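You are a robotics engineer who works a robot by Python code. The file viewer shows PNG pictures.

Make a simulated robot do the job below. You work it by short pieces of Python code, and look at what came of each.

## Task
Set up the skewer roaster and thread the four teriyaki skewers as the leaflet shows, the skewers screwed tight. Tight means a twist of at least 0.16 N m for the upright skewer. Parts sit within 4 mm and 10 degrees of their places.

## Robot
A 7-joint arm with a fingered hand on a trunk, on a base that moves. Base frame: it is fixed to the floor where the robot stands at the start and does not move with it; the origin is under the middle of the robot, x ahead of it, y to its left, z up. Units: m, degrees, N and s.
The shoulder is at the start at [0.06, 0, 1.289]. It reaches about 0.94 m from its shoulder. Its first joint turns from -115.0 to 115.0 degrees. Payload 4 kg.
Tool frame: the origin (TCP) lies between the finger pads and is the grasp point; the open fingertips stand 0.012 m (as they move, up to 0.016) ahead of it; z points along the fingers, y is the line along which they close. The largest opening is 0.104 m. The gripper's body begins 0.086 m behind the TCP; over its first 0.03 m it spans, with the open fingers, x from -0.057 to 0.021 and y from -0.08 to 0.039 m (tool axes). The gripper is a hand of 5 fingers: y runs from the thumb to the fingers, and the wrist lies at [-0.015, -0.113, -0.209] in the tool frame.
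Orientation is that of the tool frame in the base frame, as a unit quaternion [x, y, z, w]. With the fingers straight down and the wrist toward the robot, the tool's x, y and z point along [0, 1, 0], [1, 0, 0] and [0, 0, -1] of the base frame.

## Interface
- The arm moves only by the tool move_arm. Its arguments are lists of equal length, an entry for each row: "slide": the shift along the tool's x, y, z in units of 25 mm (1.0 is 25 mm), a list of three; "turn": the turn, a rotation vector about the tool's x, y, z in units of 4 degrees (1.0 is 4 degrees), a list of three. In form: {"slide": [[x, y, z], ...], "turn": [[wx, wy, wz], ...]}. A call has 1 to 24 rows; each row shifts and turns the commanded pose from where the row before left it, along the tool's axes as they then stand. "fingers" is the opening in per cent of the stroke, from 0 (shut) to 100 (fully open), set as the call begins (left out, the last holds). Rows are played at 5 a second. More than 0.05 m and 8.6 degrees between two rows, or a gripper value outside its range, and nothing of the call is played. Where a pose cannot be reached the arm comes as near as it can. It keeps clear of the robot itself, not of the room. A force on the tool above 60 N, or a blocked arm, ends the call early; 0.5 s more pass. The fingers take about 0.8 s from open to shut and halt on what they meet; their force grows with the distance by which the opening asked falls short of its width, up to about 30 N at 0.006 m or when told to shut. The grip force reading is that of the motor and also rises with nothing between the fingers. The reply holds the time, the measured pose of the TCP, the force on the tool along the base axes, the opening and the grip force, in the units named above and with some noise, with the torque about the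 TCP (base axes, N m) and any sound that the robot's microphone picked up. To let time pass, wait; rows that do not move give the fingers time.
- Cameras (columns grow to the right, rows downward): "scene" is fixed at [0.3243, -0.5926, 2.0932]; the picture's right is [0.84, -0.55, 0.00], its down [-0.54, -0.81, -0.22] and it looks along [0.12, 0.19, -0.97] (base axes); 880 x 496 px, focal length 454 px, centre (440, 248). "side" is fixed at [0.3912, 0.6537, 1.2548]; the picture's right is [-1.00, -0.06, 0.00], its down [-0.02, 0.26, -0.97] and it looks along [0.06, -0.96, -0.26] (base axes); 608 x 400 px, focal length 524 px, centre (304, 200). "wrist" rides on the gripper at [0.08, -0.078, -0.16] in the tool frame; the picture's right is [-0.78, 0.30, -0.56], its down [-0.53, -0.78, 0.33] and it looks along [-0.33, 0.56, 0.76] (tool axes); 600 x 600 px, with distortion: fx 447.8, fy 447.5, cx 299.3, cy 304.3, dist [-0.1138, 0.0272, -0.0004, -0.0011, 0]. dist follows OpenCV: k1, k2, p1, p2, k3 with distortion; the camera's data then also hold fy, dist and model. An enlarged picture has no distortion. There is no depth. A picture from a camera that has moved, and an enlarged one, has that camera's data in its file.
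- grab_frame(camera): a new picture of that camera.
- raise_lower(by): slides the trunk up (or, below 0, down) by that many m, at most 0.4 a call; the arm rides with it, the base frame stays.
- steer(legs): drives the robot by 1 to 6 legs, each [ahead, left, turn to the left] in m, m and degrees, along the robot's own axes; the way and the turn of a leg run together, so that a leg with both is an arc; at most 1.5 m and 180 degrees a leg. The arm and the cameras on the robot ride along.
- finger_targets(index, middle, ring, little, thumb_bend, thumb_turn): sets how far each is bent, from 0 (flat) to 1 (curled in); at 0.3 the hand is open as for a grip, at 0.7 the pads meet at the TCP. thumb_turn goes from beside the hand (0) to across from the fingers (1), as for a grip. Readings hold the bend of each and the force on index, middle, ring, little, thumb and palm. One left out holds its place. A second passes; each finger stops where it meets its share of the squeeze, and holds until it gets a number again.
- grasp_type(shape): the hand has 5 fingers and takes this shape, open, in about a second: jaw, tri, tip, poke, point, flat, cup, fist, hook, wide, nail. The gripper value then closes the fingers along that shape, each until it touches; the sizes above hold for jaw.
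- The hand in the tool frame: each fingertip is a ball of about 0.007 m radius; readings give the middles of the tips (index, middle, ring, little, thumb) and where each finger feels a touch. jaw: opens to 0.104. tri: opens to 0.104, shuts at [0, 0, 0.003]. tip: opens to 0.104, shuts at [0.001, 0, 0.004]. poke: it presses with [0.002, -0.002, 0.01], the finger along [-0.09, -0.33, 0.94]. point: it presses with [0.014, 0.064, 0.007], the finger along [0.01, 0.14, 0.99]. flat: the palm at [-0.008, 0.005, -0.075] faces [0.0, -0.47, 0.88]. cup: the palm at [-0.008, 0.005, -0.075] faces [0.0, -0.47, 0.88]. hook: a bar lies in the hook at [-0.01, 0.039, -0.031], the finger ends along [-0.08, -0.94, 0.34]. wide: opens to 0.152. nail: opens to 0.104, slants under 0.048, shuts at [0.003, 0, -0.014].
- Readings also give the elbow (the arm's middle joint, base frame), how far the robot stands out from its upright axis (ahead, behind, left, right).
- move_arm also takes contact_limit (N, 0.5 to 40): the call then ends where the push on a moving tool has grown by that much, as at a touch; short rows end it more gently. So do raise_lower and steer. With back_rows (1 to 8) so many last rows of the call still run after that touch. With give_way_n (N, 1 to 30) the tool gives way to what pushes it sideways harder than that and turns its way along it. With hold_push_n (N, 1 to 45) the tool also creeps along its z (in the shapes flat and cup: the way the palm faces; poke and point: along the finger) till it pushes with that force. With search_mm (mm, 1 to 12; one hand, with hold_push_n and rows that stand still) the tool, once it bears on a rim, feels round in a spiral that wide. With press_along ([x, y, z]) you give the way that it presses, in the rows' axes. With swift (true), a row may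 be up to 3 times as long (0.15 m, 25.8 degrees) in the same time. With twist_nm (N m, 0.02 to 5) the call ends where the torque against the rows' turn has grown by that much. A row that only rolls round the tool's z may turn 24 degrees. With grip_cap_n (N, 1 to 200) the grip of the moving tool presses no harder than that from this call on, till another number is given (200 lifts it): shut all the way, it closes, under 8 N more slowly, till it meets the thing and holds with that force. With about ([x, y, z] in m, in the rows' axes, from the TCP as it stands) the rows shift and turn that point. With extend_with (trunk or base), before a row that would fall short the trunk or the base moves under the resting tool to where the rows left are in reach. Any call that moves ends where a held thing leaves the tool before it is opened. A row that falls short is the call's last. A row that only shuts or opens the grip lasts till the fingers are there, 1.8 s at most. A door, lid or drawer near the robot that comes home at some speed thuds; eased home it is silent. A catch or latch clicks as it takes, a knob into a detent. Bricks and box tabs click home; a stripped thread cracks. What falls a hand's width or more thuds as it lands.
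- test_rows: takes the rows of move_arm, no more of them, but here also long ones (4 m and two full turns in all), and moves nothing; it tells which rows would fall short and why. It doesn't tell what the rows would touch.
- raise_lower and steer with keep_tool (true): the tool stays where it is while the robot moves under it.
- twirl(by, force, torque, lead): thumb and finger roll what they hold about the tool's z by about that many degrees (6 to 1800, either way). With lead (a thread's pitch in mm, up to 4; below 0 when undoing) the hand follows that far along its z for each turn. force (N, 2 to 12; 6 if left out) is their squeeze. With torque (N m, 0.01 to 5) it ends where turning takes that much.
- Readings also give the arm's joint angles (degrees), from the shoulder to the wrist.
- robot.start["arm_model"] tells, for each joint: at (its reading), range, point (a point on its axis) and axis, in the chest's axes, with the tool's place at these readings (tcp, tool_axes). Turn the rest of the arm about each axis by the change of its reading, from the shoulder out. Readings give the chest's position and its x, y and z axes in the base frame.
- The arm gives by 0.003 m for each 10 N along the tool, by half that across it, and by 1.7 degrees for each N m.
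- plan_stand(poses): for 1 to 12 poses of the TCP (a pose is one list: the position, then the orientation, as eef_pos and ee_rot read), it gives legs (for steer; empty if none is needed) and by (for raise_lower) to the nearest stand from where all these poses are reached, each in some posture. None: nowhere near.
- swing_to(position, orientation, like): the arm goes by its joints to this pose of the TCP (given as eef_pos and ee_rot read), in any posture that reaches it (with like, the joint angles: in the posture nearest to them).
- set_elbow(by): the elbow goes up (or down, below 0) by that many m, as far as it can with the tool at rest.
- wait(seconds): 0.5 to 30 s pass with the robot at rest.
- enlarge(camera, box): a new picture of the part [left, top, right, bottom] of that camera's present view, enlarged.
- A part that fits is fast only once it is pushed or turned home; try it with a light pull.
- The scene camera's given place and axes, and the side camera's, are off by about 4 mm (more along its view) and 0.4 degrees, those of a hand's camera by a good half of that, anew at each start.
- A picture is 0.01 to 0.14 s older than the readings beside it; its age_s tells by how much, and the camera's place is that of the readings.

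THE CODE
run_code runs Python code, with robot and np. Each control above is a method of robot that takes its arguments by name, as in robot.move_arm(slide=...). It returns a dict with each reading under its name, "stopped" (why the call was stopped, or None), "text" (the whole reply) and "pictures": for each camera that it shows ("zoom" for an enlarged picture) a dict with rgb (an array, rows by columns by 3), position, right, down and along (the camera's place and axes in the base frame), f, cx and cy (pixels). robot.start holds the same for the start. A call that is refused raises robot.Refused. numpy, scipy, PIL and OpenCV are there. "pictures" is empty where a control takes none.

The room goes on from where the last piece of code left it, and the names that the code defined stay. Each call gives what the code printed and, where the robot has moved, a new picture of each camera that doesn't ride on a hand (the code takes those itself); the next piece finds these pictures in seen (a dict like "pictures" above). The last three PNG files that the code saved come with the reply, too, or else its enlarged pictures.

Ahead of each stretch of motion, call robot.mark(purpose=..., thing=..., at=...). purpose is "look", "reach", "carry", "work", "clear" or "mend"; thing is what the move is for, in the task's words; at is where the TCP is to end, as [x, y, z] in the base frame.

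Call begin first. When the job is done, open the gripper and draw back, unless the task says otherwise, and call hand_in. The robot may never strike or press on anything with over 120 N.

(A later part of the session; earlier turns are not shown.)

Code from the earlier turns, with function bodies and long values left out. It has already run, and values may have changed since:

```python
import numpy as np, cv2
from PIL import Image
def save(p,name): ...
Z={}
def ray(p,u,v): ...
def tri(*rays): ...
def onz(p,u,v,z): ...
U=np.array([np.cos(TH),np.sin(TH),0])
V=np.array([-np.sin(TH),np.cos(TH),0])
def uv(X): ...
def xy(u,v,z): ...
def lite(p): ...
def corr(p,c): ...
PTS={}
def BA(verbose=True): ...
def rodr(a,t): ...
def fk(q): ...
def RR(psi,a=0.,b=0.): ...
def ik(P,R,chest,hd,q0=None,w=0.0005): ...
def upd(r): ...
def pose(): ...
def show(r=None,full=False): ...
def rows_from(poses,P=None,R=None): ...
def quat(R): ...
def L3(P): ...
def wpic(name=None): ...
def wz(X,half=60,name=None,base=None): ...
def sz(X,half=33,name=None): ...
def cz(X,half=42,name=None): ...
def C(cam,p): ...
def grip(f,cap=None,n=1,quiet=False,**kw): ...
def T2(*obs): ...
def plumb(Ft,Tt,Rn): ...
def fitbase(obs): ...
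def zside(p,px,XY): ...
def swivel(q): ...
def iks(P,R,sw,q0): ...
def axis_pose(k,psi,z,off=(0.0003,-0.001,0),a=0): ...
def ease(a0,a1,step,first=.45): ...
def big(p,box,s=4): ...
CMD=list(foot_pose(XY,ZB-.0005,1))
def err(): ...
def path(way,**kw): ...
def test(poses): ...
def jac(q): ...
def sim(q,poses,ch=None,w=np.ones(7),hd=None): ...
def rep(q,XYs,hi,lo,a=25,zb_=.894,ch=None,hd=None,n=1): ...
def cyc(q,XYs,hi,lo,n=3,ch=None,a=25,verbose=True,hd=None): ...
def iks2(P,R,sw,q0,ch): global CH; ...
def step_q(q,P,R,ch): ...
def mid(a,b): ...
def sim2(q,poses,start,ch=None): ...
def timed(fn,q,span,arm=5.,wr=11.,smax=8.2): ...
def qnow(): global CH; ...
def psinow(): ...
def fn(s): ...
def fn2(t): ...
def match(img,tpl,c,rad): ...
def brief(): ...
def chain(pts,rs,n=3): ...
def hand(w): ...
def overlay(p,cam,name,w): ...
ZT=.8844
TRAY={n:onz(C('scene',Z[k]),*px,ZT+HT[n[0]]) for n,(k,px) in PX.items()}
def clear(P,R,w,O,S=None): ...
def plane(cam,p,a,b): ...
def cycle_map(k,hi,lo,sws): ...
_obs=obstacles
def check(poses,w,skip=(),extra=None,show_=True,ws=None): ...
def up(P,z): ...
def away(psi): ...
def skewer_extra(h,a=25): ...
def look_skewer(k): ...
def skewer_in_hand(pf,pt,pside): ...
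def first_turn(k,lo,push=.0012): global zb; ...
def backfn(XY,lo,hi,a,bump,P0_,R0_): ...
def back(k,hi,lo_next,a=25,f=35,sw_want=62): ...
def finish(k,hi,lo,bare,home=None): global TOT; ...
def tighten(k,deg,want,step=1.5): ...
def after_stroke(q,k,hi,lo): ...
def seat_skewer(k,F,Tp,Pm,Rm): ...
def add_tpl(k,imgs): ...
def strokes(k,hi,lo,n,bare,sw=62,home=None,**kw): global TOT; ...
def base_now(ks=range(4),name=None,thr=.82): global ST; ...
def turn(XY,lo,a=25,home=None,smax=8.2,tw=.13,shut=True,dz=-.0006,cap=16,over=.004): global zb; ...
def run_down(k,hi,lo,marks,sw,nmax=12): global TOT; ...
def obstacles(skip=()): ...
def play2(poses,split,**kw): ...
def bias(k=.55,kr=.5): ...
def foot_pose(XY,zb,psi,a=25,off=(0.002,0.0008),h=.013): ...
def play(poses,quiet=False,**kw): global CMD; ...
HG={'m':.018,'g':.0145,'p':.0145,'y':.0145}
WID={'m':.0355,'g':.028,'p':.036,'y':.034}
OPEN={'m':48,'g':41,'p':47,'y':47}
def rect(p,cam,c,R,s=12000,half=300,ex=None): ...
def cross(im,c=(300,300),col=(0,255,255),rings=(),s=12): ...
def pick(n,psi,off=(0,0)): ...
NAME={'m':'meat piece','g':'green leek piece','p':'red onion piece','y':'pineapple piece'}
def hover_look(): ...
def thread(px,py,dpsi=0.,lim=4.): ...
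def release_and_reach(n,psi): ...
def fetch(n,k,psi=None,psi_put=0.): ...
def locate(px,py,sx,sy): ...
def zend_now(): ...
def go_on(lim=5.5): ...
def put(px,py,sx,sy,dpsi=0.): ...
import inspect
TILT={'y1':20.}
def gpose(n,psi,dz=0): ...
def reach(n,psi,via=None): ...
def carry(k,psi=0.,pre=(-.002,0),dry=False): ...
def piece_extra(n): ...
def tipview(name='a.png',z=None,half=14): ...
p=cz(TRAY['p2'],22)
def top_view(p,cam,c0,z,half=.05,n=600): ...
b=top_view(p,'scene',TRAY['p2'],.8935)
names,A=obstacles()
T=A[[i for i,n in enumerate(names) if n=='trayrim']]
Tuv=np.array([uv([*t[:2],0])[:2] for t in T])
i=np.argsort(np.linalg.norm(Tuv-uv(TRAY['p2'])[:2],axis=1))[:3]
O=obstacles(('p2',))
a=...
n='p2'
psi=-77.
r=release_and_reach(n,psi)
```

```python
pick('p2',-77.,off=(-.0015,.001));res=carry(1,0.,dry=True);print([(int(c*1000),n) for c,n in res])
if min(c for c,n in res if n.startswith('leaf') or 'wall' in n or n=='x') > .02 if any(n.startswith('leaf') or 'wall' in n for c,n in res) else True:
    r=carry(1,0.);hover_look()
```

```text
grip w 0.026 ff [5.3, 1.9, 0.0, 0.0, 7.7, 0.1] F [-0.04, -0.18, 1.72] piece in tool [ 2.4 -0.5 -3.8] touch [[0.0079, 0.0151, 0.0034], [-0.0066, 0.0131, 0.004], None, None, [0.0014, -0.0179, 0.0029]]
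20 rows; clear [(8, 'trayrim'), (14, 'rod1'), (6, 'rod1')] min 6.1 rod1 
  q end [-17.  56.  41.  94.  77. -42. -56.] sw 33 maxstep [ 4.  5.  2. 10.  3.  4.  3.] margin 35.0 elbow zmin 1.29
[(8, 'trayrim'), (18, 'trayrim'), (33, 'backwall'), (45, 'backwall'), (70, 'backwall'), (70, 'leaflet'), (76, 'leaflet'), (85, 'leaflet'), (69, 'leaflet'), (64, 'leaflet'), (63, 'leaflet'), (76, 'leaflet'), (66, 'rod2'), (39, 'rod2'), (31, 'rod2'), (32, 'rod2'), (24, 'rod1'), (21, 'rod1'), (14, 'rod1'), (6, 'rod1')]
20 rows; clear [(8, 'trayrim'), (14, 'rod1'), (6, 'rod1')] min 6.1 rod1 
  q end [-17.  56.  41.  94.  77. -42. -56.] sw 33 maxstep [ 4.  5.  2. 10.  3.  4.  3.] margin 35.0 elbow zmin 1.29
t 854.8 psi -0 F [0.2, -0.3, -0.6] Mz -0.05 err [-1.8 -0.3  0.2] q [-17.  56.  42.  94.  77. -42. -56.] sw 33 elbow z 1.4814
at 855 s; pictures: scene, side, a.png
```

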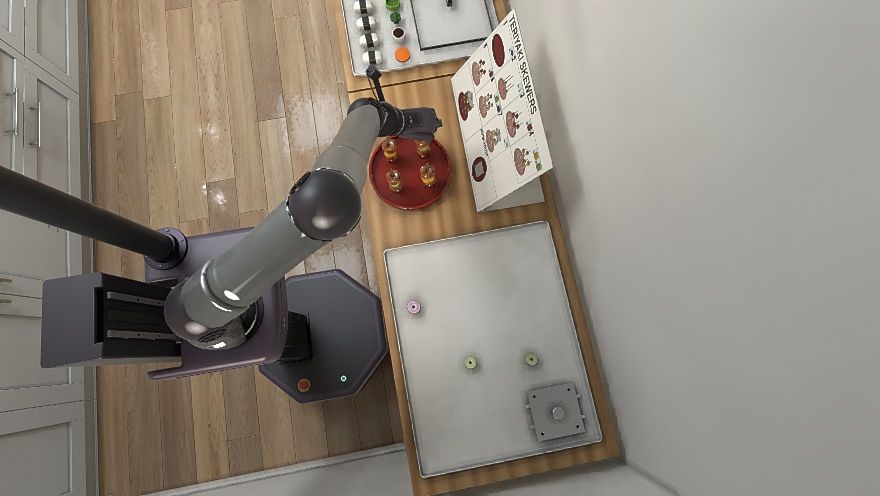

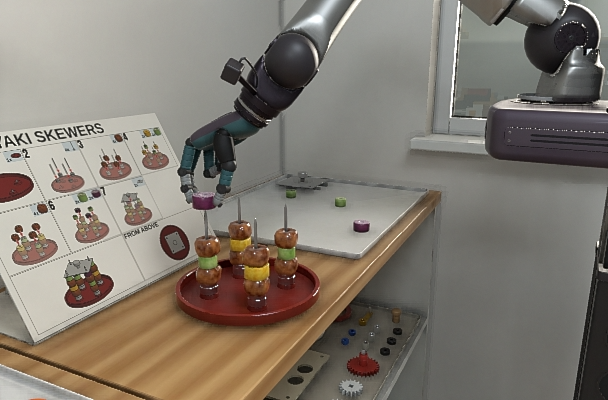

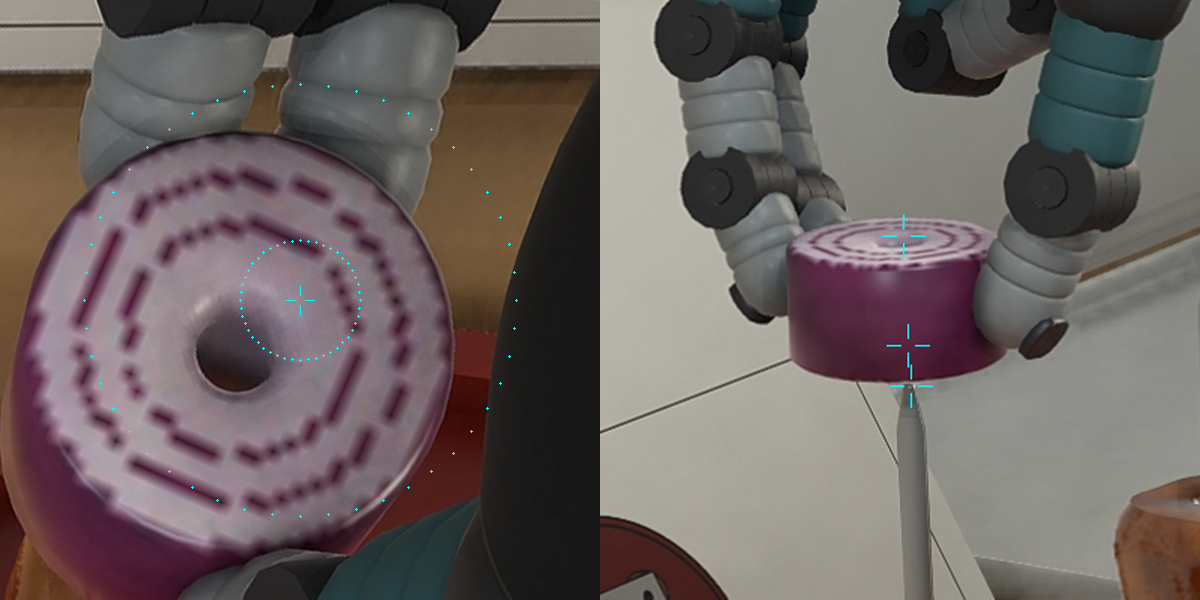

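```python
put(245,335,894,243)
for psi in(0,-20): poses,res=reach('g4',psi)
```

```text
hole - rod uvz [-2.5  4.9  0.1] miss 1.0 in tool [ 4.1 -0.7 -3.5]
t 858.2 psi 0 F [0.3, -0.8, 1.4] Mz 0.01 err [0.2 0.4 2.8] q [-18.  62.  38.  93.  68. -41. -48.] sw 34 elbow z 1.4469  
bottom above its place 3.4 mm [4.7, 1.8, 0.0, 0.1, 5.1, 0.0] d [-2.5  5.5  0. ]
bottom above its place 3.4 mm
22 rows; clear [(6, 'm5@1'), (14, 'm5@1'), (11, 'g4'), (7, 'g4')] min 6.4 m5@1 
  q end [ 23.  74.   0.  66.  68.  14. -87.] sw 0 maxstep [5. 3. 9. 6. 5. 8. 5.] margin 47.0 elbow zmin 1.38
22 rows; clear [(6, 'm5@1'), (14, 'm5@1'), (11, 'g4'), (7, 'g4')] min 6.4 m5@1 
  q end [  28.   73.   15.   70.   90.   -9. -101.] sw 15 maxstep [ 4.  4.  3.  6. 10.  3. 12.] margin 48.0 elbow zmin 1.38
at 858 s; pictures: scene, side
```

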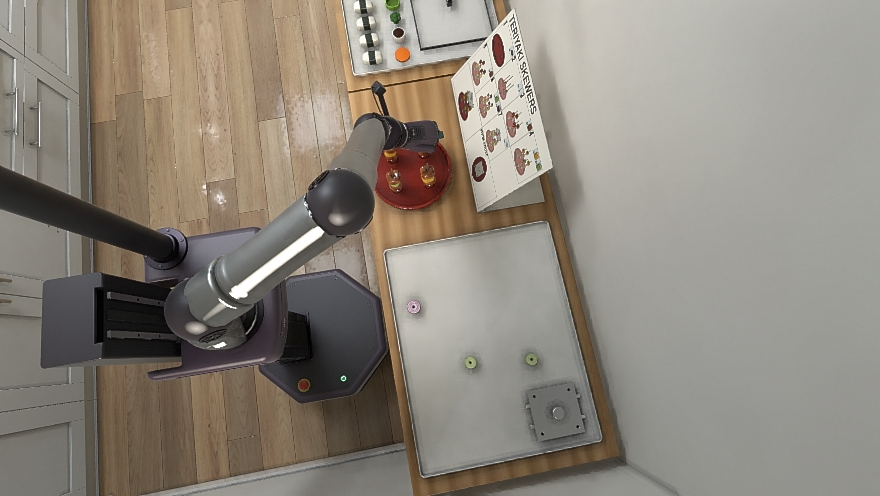

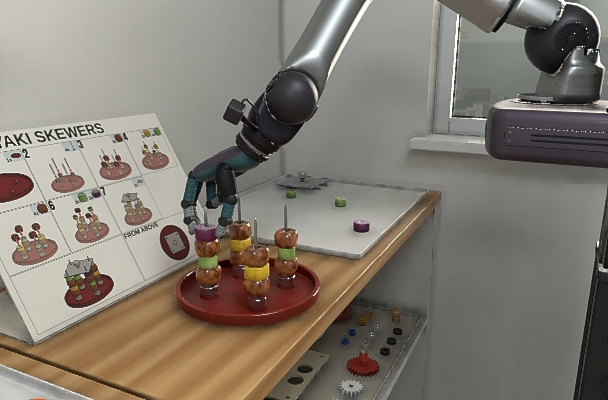

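```python
n='g4';psi=-35.
r=release_and_reach(n,psi);assert not r['stopped']
Z['lidw']=wpic('c.png') if 'name' in inspect.signature(wpic).parameters else wpic()
pick(n,psi,off=(-.0015,0));r=carry(2,0.);hover_look()
```

```text
22 rows; clear [(0, 'p2@1'), (1, 'p2@1'), (11, 'g4'), (7, 'g4')] min 0.4 p2@1 
  q end [ 26.  74.  18.  70.  86. -22. -85.] sw 18 maxstep [4. 3. 2. 6. 5. 2. 6.] margin 49.0 elbow zmin 1.38
t 864.9 psi -35 F [0.4, -0.1, -0.3] Mz 0.04 err [-1.  -1.9 -0.4] q [ 26.  74.  18.  70.  84. -22. -84.] sw 18 elbow z 1.3814  
grip w 0.0204 ff [3.5, 5.1, 0.1, 0.1, 8.9, 0.0] F [0.19, 0.39, 0.02] piece in tool [-0.3  2.2 -4.8] touch [[0.0061, 0.0126, 0.0043], [-0.0075, 0.0123, 0.004], None, None, [-0.0009, -0.0137, 0.0033]]
20 rows; clear [(14, 'rod2'), (5, 'rod2')] min 5.9 rod2 
  q end [-14.  51.  39. 100.  84. -47. -68.] sw 29 maxstep [4. 3. 2. 6. 5. 3. 7.] margin 41.0 elbow zmin 1.39
t 872.6 psi 0 F [-0.7, 0.7, -0.5] Mz 0.01 err [ 0.4  4.2 -1.7] q [-14.  52.  39.  99.  84. -47. -68.] sw 30 elbow z 1.5011
at 873 s; pictures: scene, side, b.png, c.png, a.png
```

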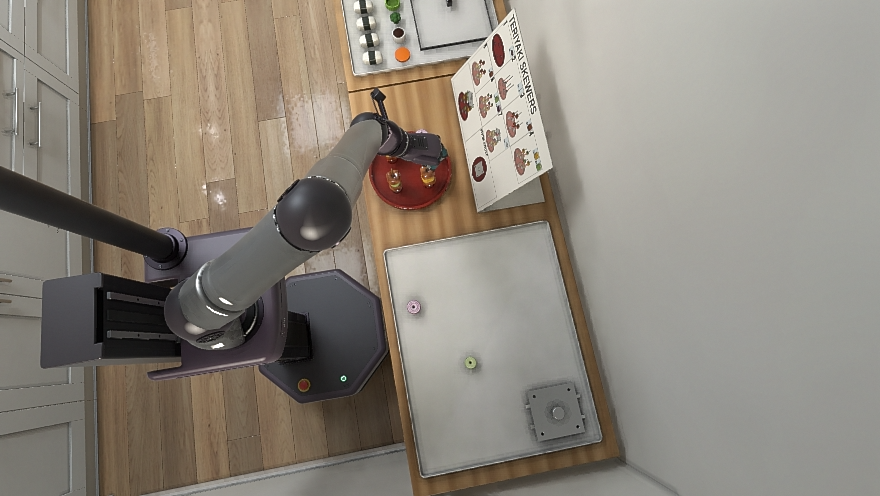

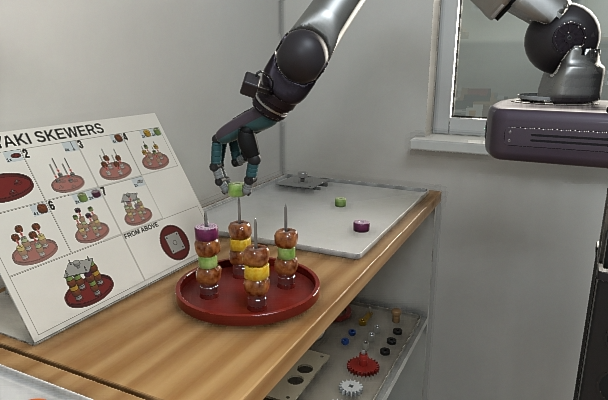

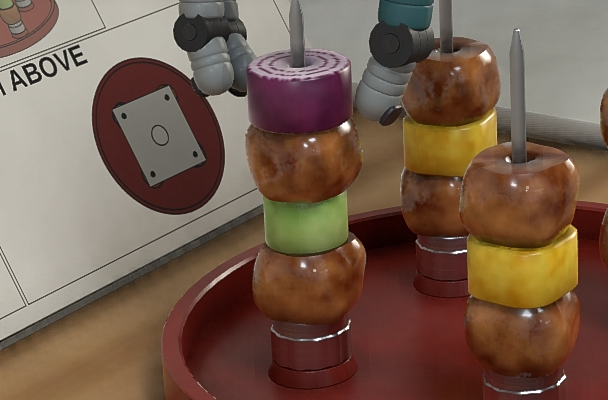

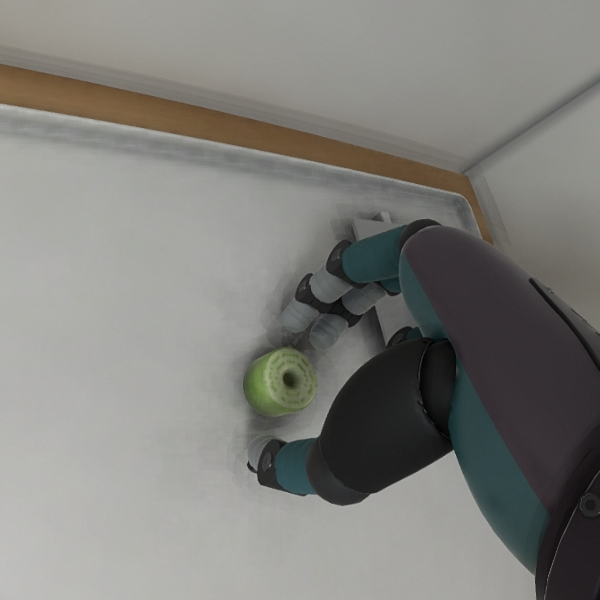

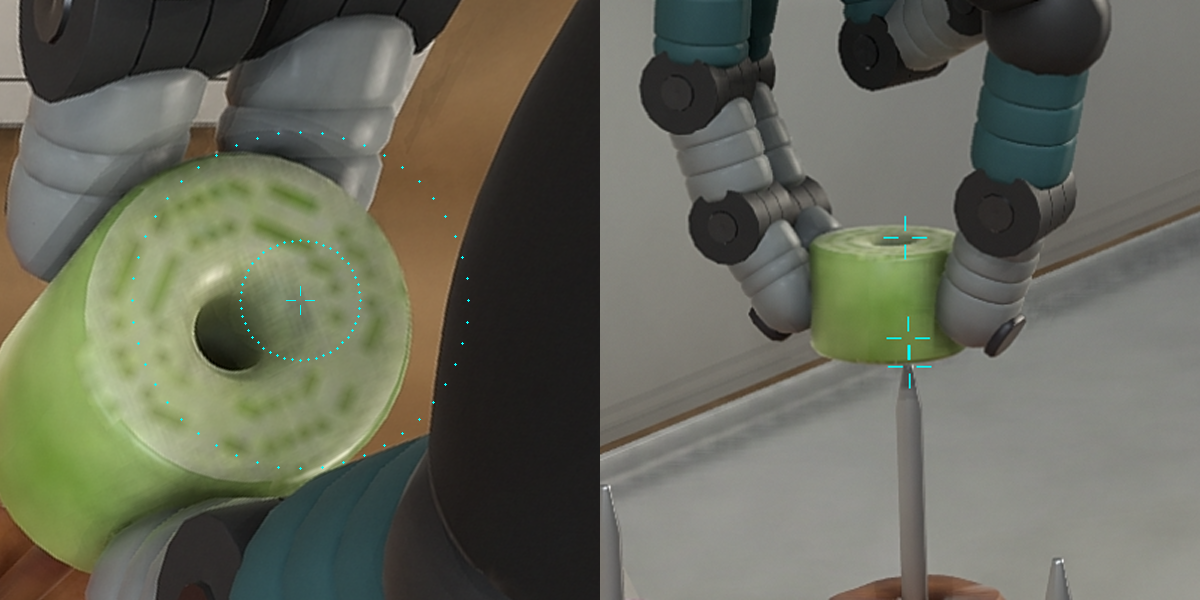

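```python
bias(.35,0)
put(250,318,887,241)
poses,res=reach('g3',-35.)
```

```text
hole - rod uvz [-0.7  4.8  0.3] miss 2.2 in tool [-1.3 -1.  -5.1]
t 876.0 psi 0 F [4.0, 2.8, 1.4] Mz -0.03 err [-0.1  0.9 -0.1] q [-15.  57.  35.  99.  76. -46. -61.] sw 30 elbow z 1.4751  
bottom above its place 1.8 mm [5.0, 5.5, 0.0, 0.0, 8.8, 0.1] d [-0.7  5.5  0. ]
bottom above its place 1.8 mm
19 rows; clear [(7, 'm6@2'), (11, 'g3'), (7, 'g3')] min 7.1 g3 
  q end [ 37.  64.  20. 104.  38. -32. -39.] sw 20 maxstep [5. 4. 2. 4. 5. 2. 4.] margin 34.0 elbow zmin 1.44
at 876 s; pictures: scene, side
```

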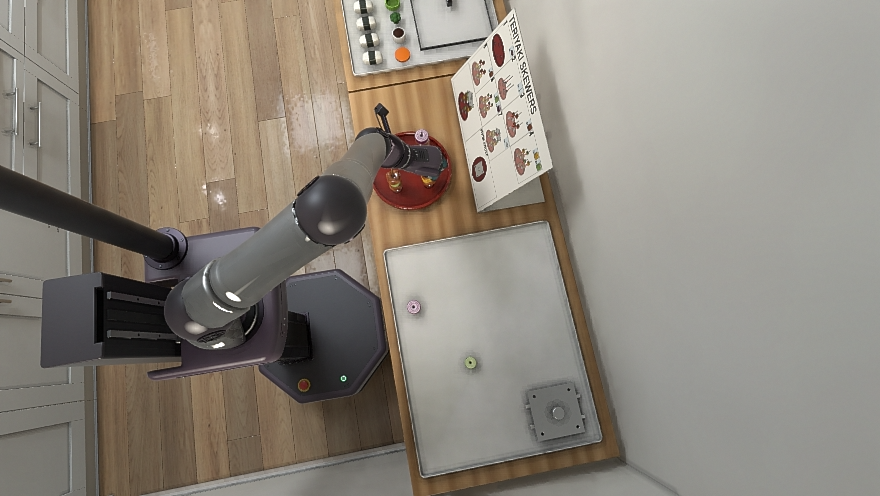

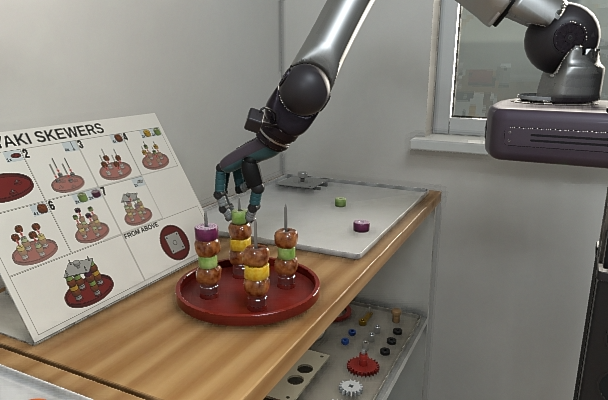

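```python
n='g3';psi=-25.
r=release_and_reach(n,psi);assert not r['stopped']
tipview('c.png')
pick(n,psi,off=(-.0015,0));r=carry(0,0.);hover_look()
```

```text
19 rows; clear [(5, 'g4@2'), (6, 'g4@2'), (11, 'g3'), (7, 'g3')] min 5.9 g4@2 
  q end [ 43.  65.  24. 104.  28. -28. -44.] sw 23 maxstep [5. 4. 2. 4. 6. 3. 4.] margin 33.0 elbow zmin 1.43
t 882.5 psi -25 F [0.1, -0.7, -0.9] Mz 0.0 err [-0.4  0.4  0.3] q [ 42.  65.  24. 104.  29. -28. -45.] sw 24 elbow z 1.4297  
side 0 px/mm 9.7; side 1 px/mm 9.3; side 2 px/mm 8.4; side 3 px/mm 8.8; scene 0 px/mm 6.3; scene 1 px/mm 6.3; scene 2 px/mm 6.4; scene 3 px/mm 6.4; grip w 0.0226 ff [3.3, 1.8, 0.1, 0.1, 5.1, 0.1] F [0.05, 0.02, 0.07] piece in tool [ 1.4  0.7 -5.7] touch [[0.0076, 0.0128, 0.0034], [-0.0055, 0.0115, 0.0039], None, None, [-0.0002, -0.0129, 0.0027]]
22 rows; clear [(13, 'rod0'), (5, 'rod0')] min 5.0 rod0 
  q end [-26.  56.  45.  97.  86. -61. -61.] sw 36 maxstep [5. 4. 2. 6. 5. 3. 2.] margin 25.0 elbow zmin 1.44
t 890.9 psi -0 F [-0.8, -0.4, -1.4] Mz -0.01 err [ 1.9 -0.4  0.9] q [-26.  56.  45.  97.  86. -61. -61.] sw 36 elbow z 1.4844
at 891 s; pictures: scene, side, b.png, c.png, a.png
```

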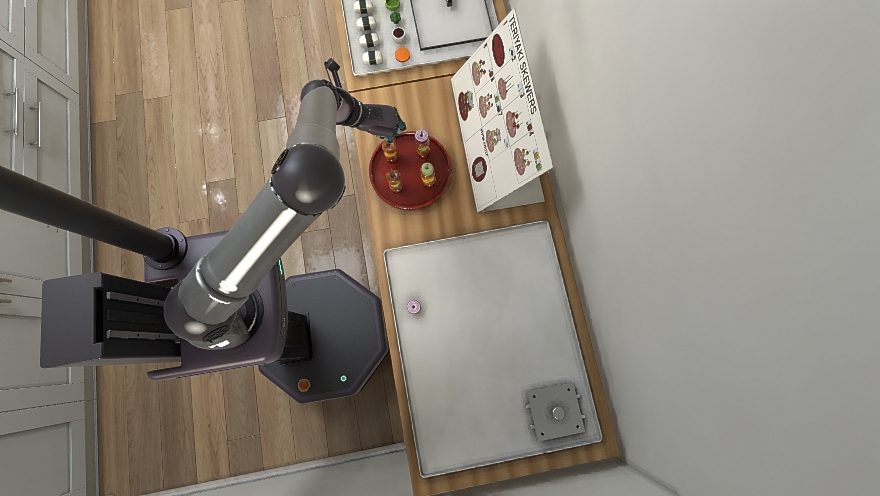

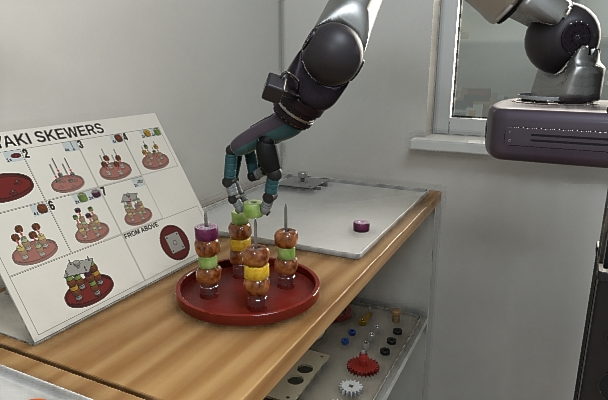

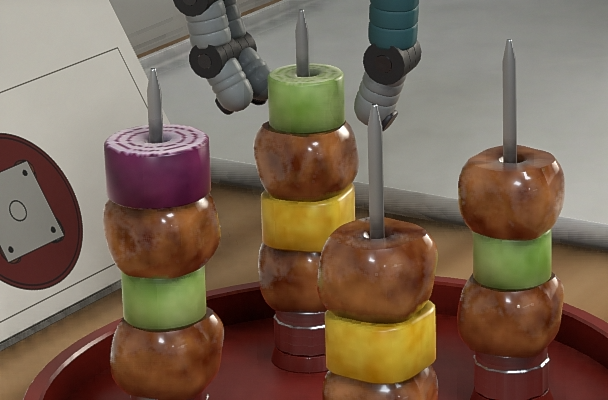

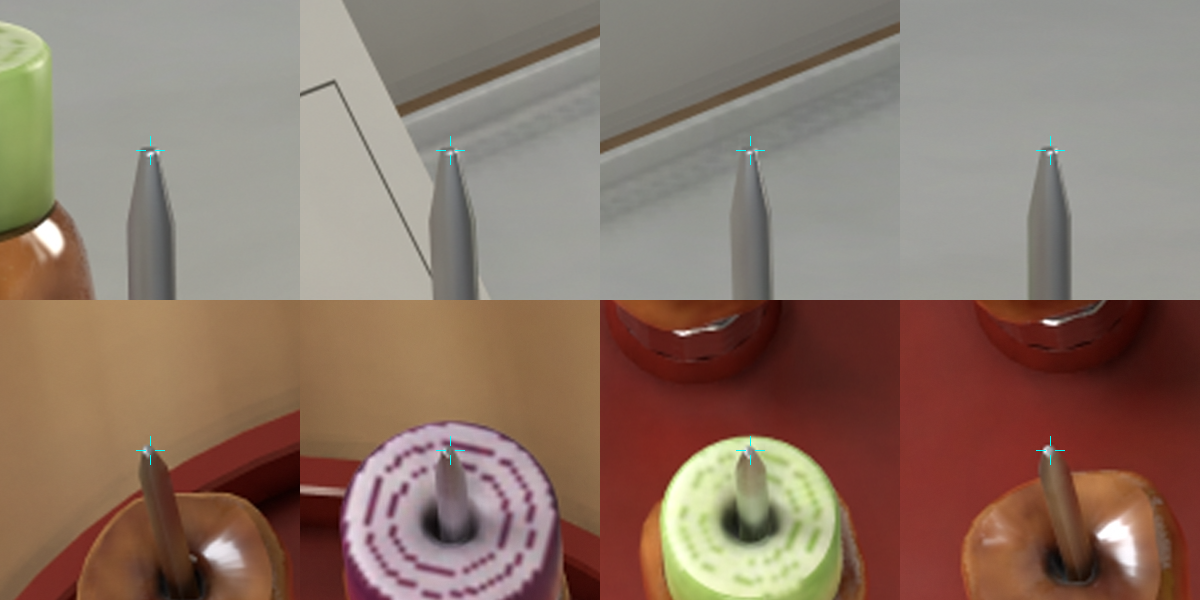

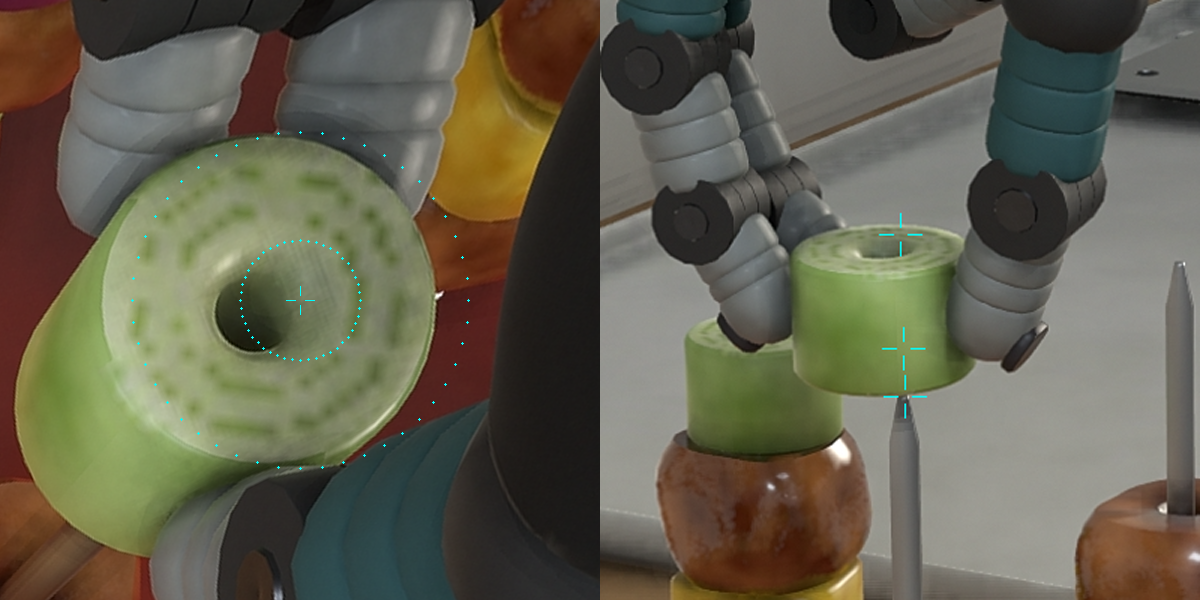

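```python
put(271,300,881,250)
O=obstacles(('p1',))
for psi in(0,-25,-45):
    poses,res=reach('p1',psi);P,R=gpose('p1',psi);P=P-R[:,0]*.0015;print('   at grip',clear(P,R,.049,O),clear(P,R,.043,O))
```

```text
hole - rod uvz [ 2.1  1.3 -2.7] miss 1.4 in tool [-0.3  0.2 -3. ]
t 894.3 psi -0 F [0.6, -2.4, 1.4] Mz 0.0 err [ 0.7 -1.   0.8] q [-28.  61.  42.  97.  80. -59. -55.] sw 36 elbow z 1.4537  
bottom above its place 0.7 mm [5.1, 3.3, 0.0, 0.0, 6.1, 0.1] d [2.1 2.  0. ]
bottom above its place 0.7 mm
18 rows; clear [(8, 'm8@0'), (10, 'p1'), (6, 'p1')] min 6.4 p1 
  q end [ 36.  65.  25. 130.   5. -46. -37.] sw 28 maxstep [ 8.  4.  3.  7. 11.  4.  4.] margin 15.0 elbow zmin 1.43
   at grip (np.float64(0.009018460356387347), 'trayrim') (np.float64(0.0112183673721048), 'trayrim')
18 rows; clear [(8, 'm8@0'), (10, 'p1'), (6, 'p1')] min 6.4 p1 
  q end [ 22.  64.  22. 130.  29. -56. -20.] sw 25 maxstep [5. 4. 3. 7. 8. 3. 5.] margin 17.0 elbow zmin 1.44
   at grip (np.float64(0.011466693253639018), 'trayrim') (np.float64(0.013622694181736264), 'trayrim')
18 rows; clear [(8, 'm8@0'), (10, 'p1'), (6, 'p1')] min 6.4 p1 
  q end [ 13.  63.  22. 126.  51. -56. -11.] sw 23 maxstep [4. 4. 3. 6. 4. 2. 6.] margin 20.0 elbow zmin 1.44
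   at grip (np.float64(0.017327065982957954), 'trayrim') (np.float64(0.01906444292762239), 'trayrim')
at 894 s; pictures: scene, side
```

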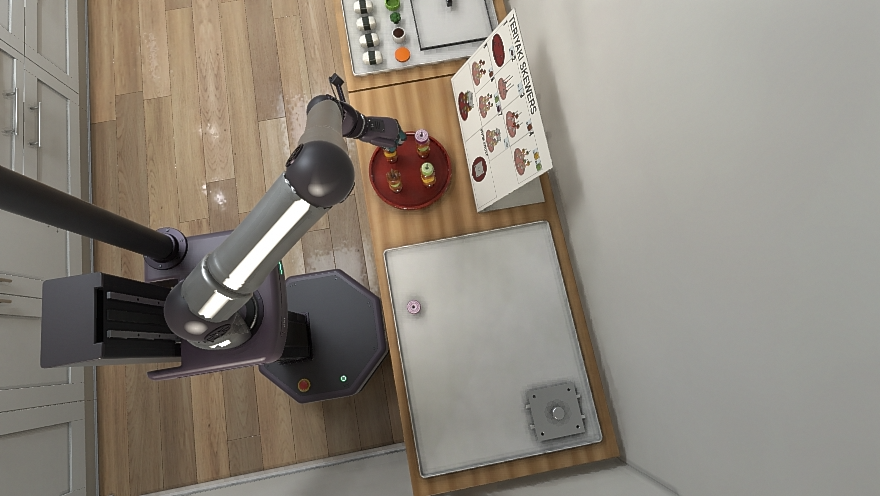

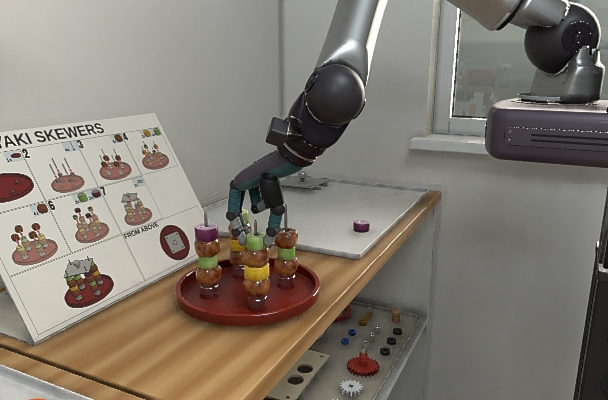

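```python
fetch('p1',3,psi=-20.)
```

```text
18 rows; clear [(9, 'm8@0'), (9, 'g3@0'), (10, 'p1'), (6, 'p1')] min 6.4 p1 
  q end [ 24.  64.  23. 130.  24. -55. -23.] sw 25 maxstep [6. 4. 3. 7. 8. 3. 5.] margin 16.0 elbow zmin 1.44
t 900.5 psi -20 F [-0.4, 0.6, -0.1] Mz 0.02 err [-0.3 -1.4 -1. ] q [ 24.  65.  23. 130.  24. -55. -22.] sw 25 elbow z 1.4329  
grip w 0.0299 ff [3.6, 3.1, 0.0, 0.0, 6.5, 0.0] F [0.07, 0.11, 0.22] piece in tool [ 1.7  1.6 -5.4] touch [[0.0075, 0.0161, 0.0039], [-0.0056, 0.0164, 0.0046], None, None, [-0.0005, -0.0178, 0.0029]]
15 rows; clear [(14, 'rod3'), (5, 'rod3')] min 5.8 rod3 
  q end [-17.  47.  42. 112.  82. -53. -55.] sw 30 maxstep [5. 5. 3. 5. 7. 3. 6.] margin 16.0 elbow zmin 1.44
t 907.6 psi -0 F [0.6, 0.0, -0.7] Mz -0.01 err [ 1.  -0.6  2.3] q [-16.  47.  43. 112.  81. -53. -54.] sw 30 elbow z 1.5217
at 908 s; pictures: scene, side, b.png, c.png, a.png
```

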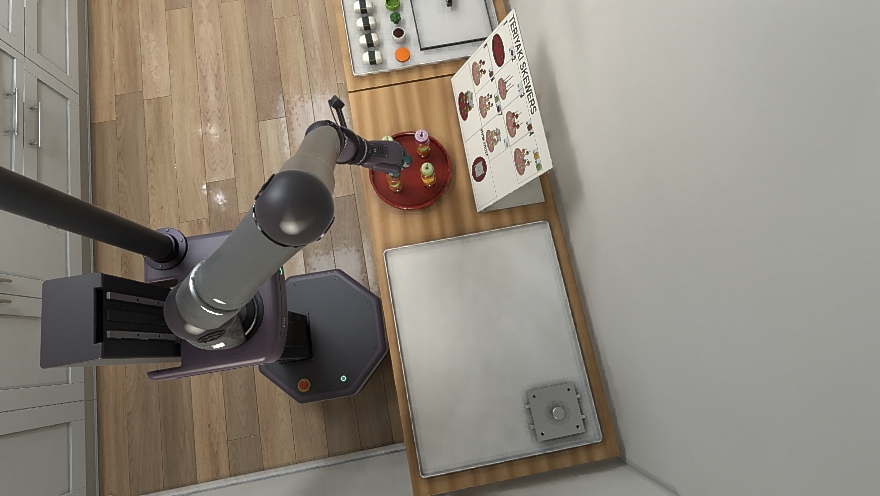

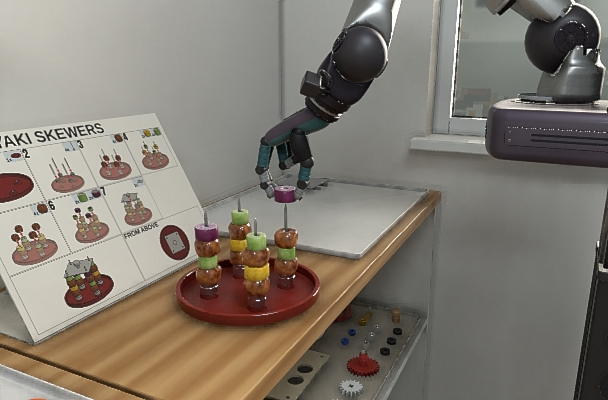

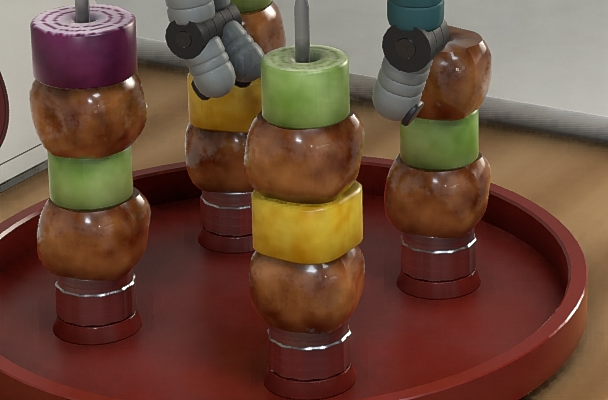

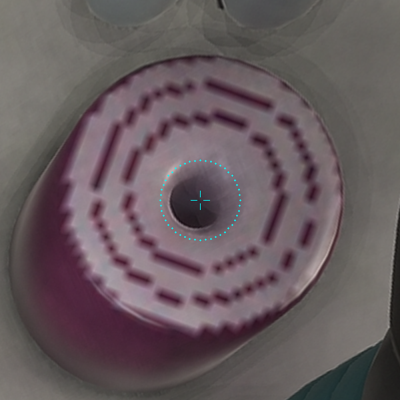

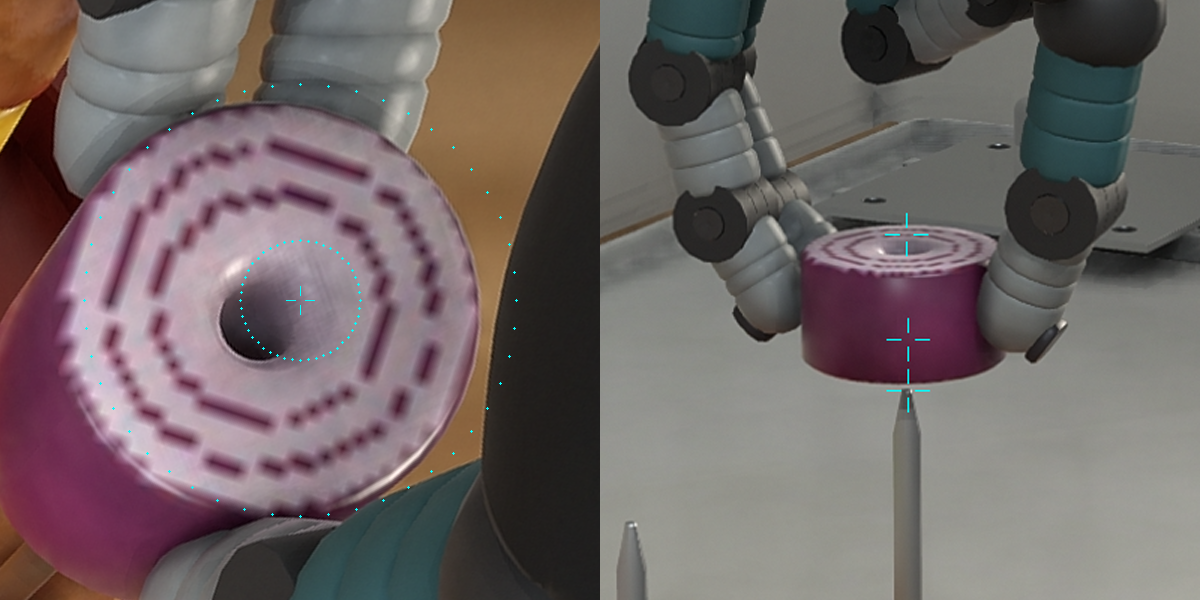

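```python
put(272,310,903,251)
K=PTS['knob'];print({k:np.round(uv(PTS[k]),4) for k in('knob','h0','h1','h2')})
Z['lc']=cz(K-[0,0,.02],40,'a.png');Z['ls']=sz(K-[0,0,.02],22,'b.png')
```

```text
hole - rod uvz [ 0.5  0.8 -2.8] miss 0.3 in tool [-0.5 -0.5 -2.6]
t 910.9 psi -0 F [0.9, -3.3, 3.2] Mz 0.0 err [ 1.3 -1.5  1.8] q [-19.  55.  39. 111.  72. -54. -47.] sw 32 elbow z 1.4869  
bottom above its place 0.3 mm [3.8, 4.3, 0.0, 0.1, 6.1, 0.1] d [0.5 1.5 0. ]
bottom above its place 0.3 mm
{'knob': array([ 0.7979, -0.606 ,  0.9247]), 'h0': array([ 0.7521, -0.562 ,  0.8969]), 'h1': array([ 0.7541, -0.652 ,  0.8965]), 'h2': array([ 0.8442, -0.6503,  0.8965])}
at 911 s; pictures: scene, side, a.png, b.png
```

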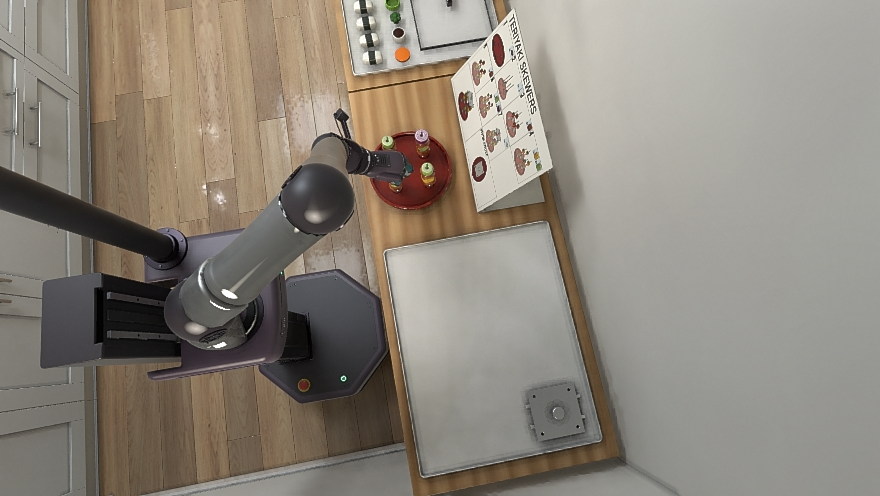

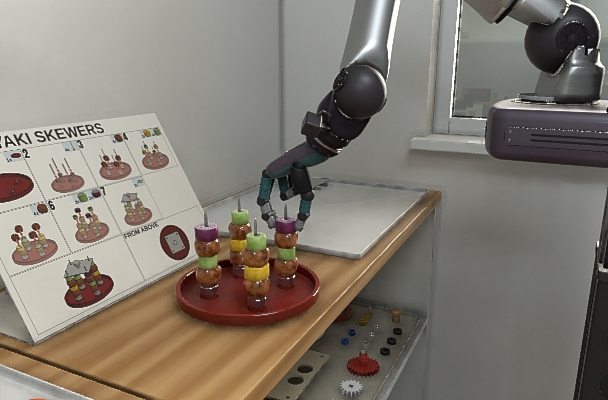

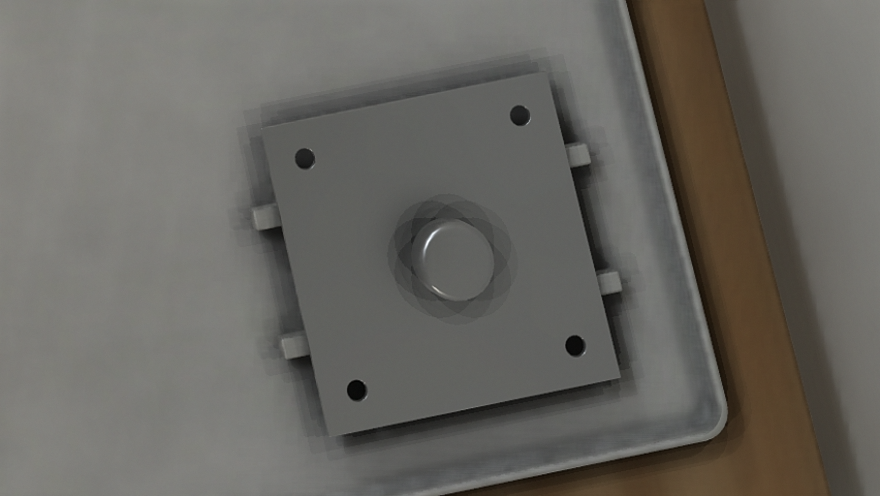

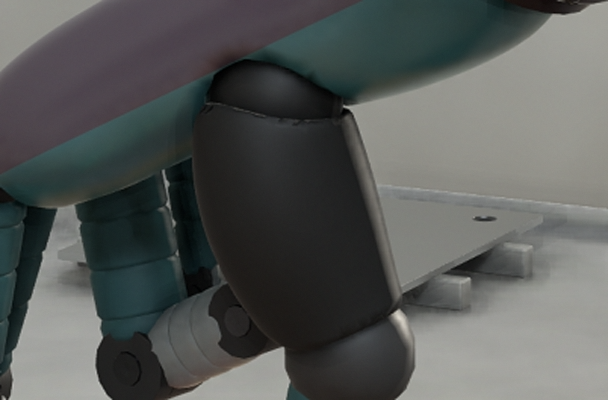

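```python
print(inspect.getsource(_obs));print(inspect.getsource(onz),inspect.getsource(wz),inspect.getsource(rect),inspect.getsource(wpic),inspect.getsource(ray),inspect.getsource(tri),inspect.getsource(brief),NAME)
c=C('scene',Z['lc'])
H=[]
for px in((305,158.5),(520,115.5),(575,345.5),(357,390.5)):
    o,d=ray(c,*px);H.append(o+d*(.8967-o[2])/d[2])
H=np.array(H);Hu=np.array([uv(h)[:2] for h in H]);print(Hu,Hu.mean(0))
for i in range(4):
    d=Hu[(i+1)%4]-Hu[i];print(round(np.linalg.norm(d)*1000,1),round((np.degrees(np.arctan2(d[1],d[0]))+45)%90-45,2))
save(Z['l1'],'a.png');save(Z['l2'],'b.png')
```

```text
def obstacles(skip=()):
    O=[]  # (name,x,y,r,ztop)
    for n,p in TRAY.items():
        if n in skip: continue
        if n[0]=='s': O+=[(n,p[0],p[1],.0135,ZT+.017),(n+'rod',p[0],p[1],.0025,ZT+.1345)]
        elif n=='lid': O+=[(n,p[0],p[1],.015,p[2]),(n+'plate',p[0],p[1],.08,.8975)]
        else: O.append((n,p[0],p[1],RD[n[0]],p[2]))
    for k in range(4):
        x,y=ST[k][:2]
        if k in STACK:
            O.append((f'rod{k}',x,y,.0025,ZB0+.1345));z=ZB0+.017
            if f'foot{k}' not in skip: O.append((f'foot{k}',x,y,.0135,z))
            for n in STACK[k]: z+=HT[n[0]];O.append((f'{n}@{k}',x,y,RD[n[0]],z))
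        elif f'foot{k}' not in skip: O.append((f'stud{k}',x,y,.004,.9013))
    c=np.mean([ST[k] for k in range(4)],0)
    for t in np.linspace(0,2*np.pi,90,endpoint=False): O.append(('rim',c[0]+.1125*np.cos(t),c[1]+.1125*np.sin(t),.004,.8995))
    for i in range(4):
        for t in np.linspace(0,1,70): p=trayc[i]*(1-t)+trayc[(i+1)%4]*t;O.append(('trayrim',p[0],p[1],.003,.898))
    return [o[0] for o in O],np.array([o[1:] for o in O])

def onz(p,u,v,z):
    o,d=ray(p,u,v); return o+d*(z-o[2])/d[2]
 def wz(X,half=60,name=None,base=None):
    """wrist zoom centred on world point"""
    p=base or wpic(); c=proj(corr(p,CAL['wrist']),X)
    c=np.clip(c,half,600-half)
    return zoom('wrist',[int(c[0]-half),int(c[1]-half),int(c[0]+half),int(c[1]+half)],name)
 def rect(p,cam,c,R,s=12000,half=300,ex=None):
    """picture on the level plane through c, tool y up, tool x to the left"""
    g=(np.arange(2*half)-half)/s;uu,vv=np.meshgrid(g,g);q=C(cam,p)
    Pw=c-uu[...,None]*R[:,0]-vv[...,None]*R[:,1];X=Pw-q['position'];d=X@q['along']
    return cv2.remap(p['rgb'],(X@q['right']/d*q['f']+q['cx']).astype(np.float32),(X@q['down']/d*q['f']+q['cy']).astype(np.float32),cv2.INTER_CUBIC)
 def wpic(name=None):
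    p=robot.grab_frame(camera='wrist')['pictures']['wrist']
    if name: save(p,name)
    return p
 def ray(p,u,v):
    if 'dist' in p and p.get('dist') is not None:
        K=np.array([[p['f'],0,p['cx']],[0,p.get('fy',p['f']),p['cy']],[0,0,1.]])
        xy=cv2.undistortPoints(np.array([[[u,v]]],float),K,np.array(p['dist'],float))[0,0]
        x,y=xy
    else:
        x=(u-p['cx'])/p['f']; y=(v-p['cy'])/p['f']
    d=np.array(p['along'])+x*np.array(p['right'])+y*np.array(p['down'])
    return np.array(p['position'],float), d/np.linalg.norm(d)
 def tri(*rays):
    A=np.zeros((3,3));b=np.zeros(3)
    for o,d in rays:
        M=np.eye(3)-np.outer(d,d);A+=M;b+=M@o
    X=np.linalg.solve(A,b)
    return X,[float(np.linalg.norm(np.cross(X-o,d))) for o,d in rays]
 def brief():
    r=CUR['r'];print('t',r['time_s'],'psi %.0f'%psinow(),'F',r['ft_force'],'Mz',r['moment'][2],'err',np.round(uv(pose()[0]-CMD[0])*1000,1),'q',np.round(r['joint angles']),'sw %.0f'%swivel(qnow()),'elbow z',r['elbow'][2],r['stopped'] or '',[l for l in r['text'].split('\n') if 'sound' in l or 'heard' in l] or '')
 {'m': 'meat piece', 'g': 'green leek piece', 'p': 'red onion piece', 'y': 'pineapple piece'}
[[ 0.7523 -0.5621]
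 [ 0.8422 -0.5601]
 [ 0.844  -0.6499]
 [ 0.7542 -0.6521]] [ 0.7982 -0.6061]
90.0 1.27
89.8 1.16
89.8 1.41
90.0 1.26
at 911 s; pictures: a.png, b.png
```

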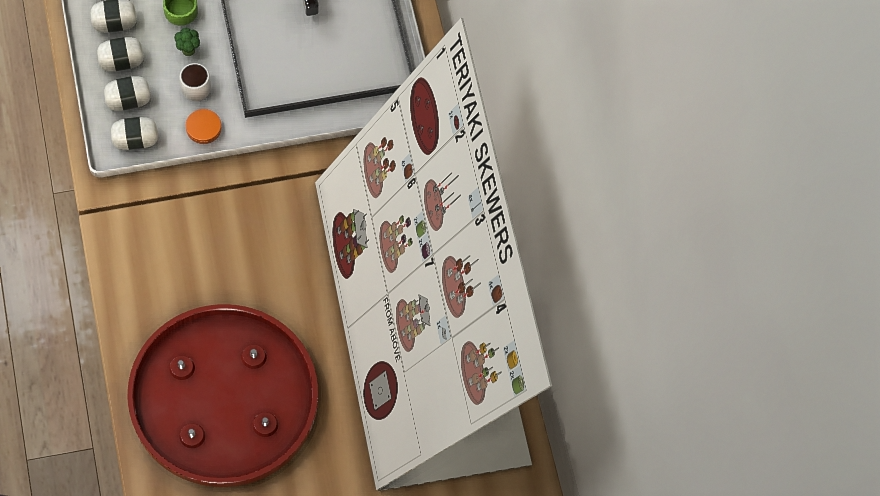

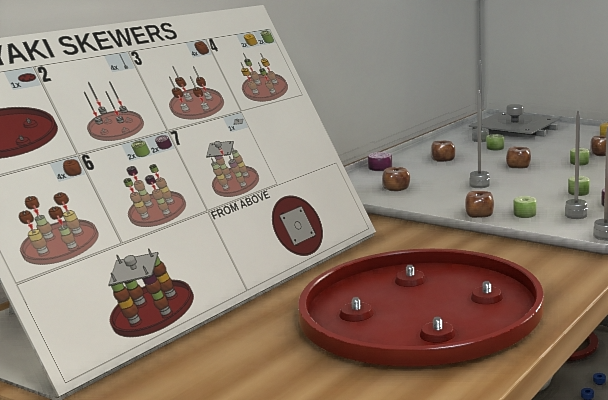

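```python
OPEN['l']=44;WID['l']=.03;NAME['l']='lid plate';HG['l']=.9205-ZT;TRAY['lid']=xy(.7982,-.6066,.9245)
for psi in(0,-15,-30,-45):
    print(psi);poses,res=reach('lid',psi)
print(robot.test_rows(**dict(zip(('slide','turn'),rows_from([gpose('lid',-15)],*CMD))))['text'])
for psi in (0,-15,-30,-45):
    check(path([(up(CMD[0],1.07),CMD[1]),(xy(.5355,.0917,1.065),RR(psi))]),.03)
```

```text
0
23 rows; clear [(8, 'm7@3'), (11, 'lid'), (7, 'lid')] min 7.9 lid 
  q end [ 32.  86.  -1.  33.  37.  34. -59.] sw -1 maxstep [ 6.  6.  4. 12.  6.  7.  4.] margin 31.0 elbow zmin 1.31
-15
23 rows; clear [(8, 'm7@3'), (11, 'lid'), (7, 'lid')] min 7.9 lid 
  q end [ 24.  84. -18.  41.  54.  27. -48.] sw -19 maxstep [ 6.  6.  8. 10.  5.  7.  6.] margin 31.0 elbow zmin 1.32
-30
23 rows; clear [(8, 'm7@3'), (11, 'lid'), (7, 'lid')] min 7.9 lid 
  q end [  40.   85.   34.   44.  116.  -25. -145.] sw 35 maxstep [ 8.  6.  9. 10. 22.  6. 25.] margin 27.0 elbow zmin 1.32
-45
23 rows; clear [(8, 'm7@3'), (11, 'lid'), (7, 'lid')] min 7.9 lid 
  q end [  35.   84.   28.   43.  109.  -31. -120.] sw 28 maxstep [ 5.  6.  3. 10.  8.  3. 10.] margin 32.0 elbow zmin 1.32
every row is in reach
fingertips at the last pose, as now bent (base frame): [[0.506, -0.884, 0.917], [0.494, -0.898, 0.917], [0.464, -0.894, 0.987], [0.456, -0.904, 0.992], [0.466, -0.864, 0.918]]
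6 rows; clear [(12, 'm7@3'), (12, 'rod3')] min 12.3 m7@3 
  q end [-18.  51.  43. 100.  87. -54. -66.] sw 32 maxstep [1. 4. 2. 5. 5. 0. 5.] margin 39.0 elbow zmin 1.5
6 rows; clear [(12, 'rod3'), (12, 'rod3')] min 12.4 rod3 
  q end [-23.  53.  43.  95.  94. -64. -58.] sw 33 maxstep [3. 5. 2. 7. 6. 5. 4.] margin 39.0 elbow zmin 1.5
8 rows; clear [(12, 'rod3'), (12, 'rod3')] min 12.4 rod3 
  q end [-26.  55.  42.  89. 101. -73. -51.] sw 33 maxstep [3. 5. 2. 6. 6. 5. 4.] margin 39.0 elbow zmin 1.48
10 rows; clear [(12, 'rod3'), (12, 'rod3')] min 12.4 rod3 
  q end [-29.  58.  41.  81. 108. -81. -44.] sw 34 maxstep [2. 5. 2. 5. 6. 5. 4.] margin 34.0 elbow zmin 1.47
at 911 s; pictures: scene, side
```

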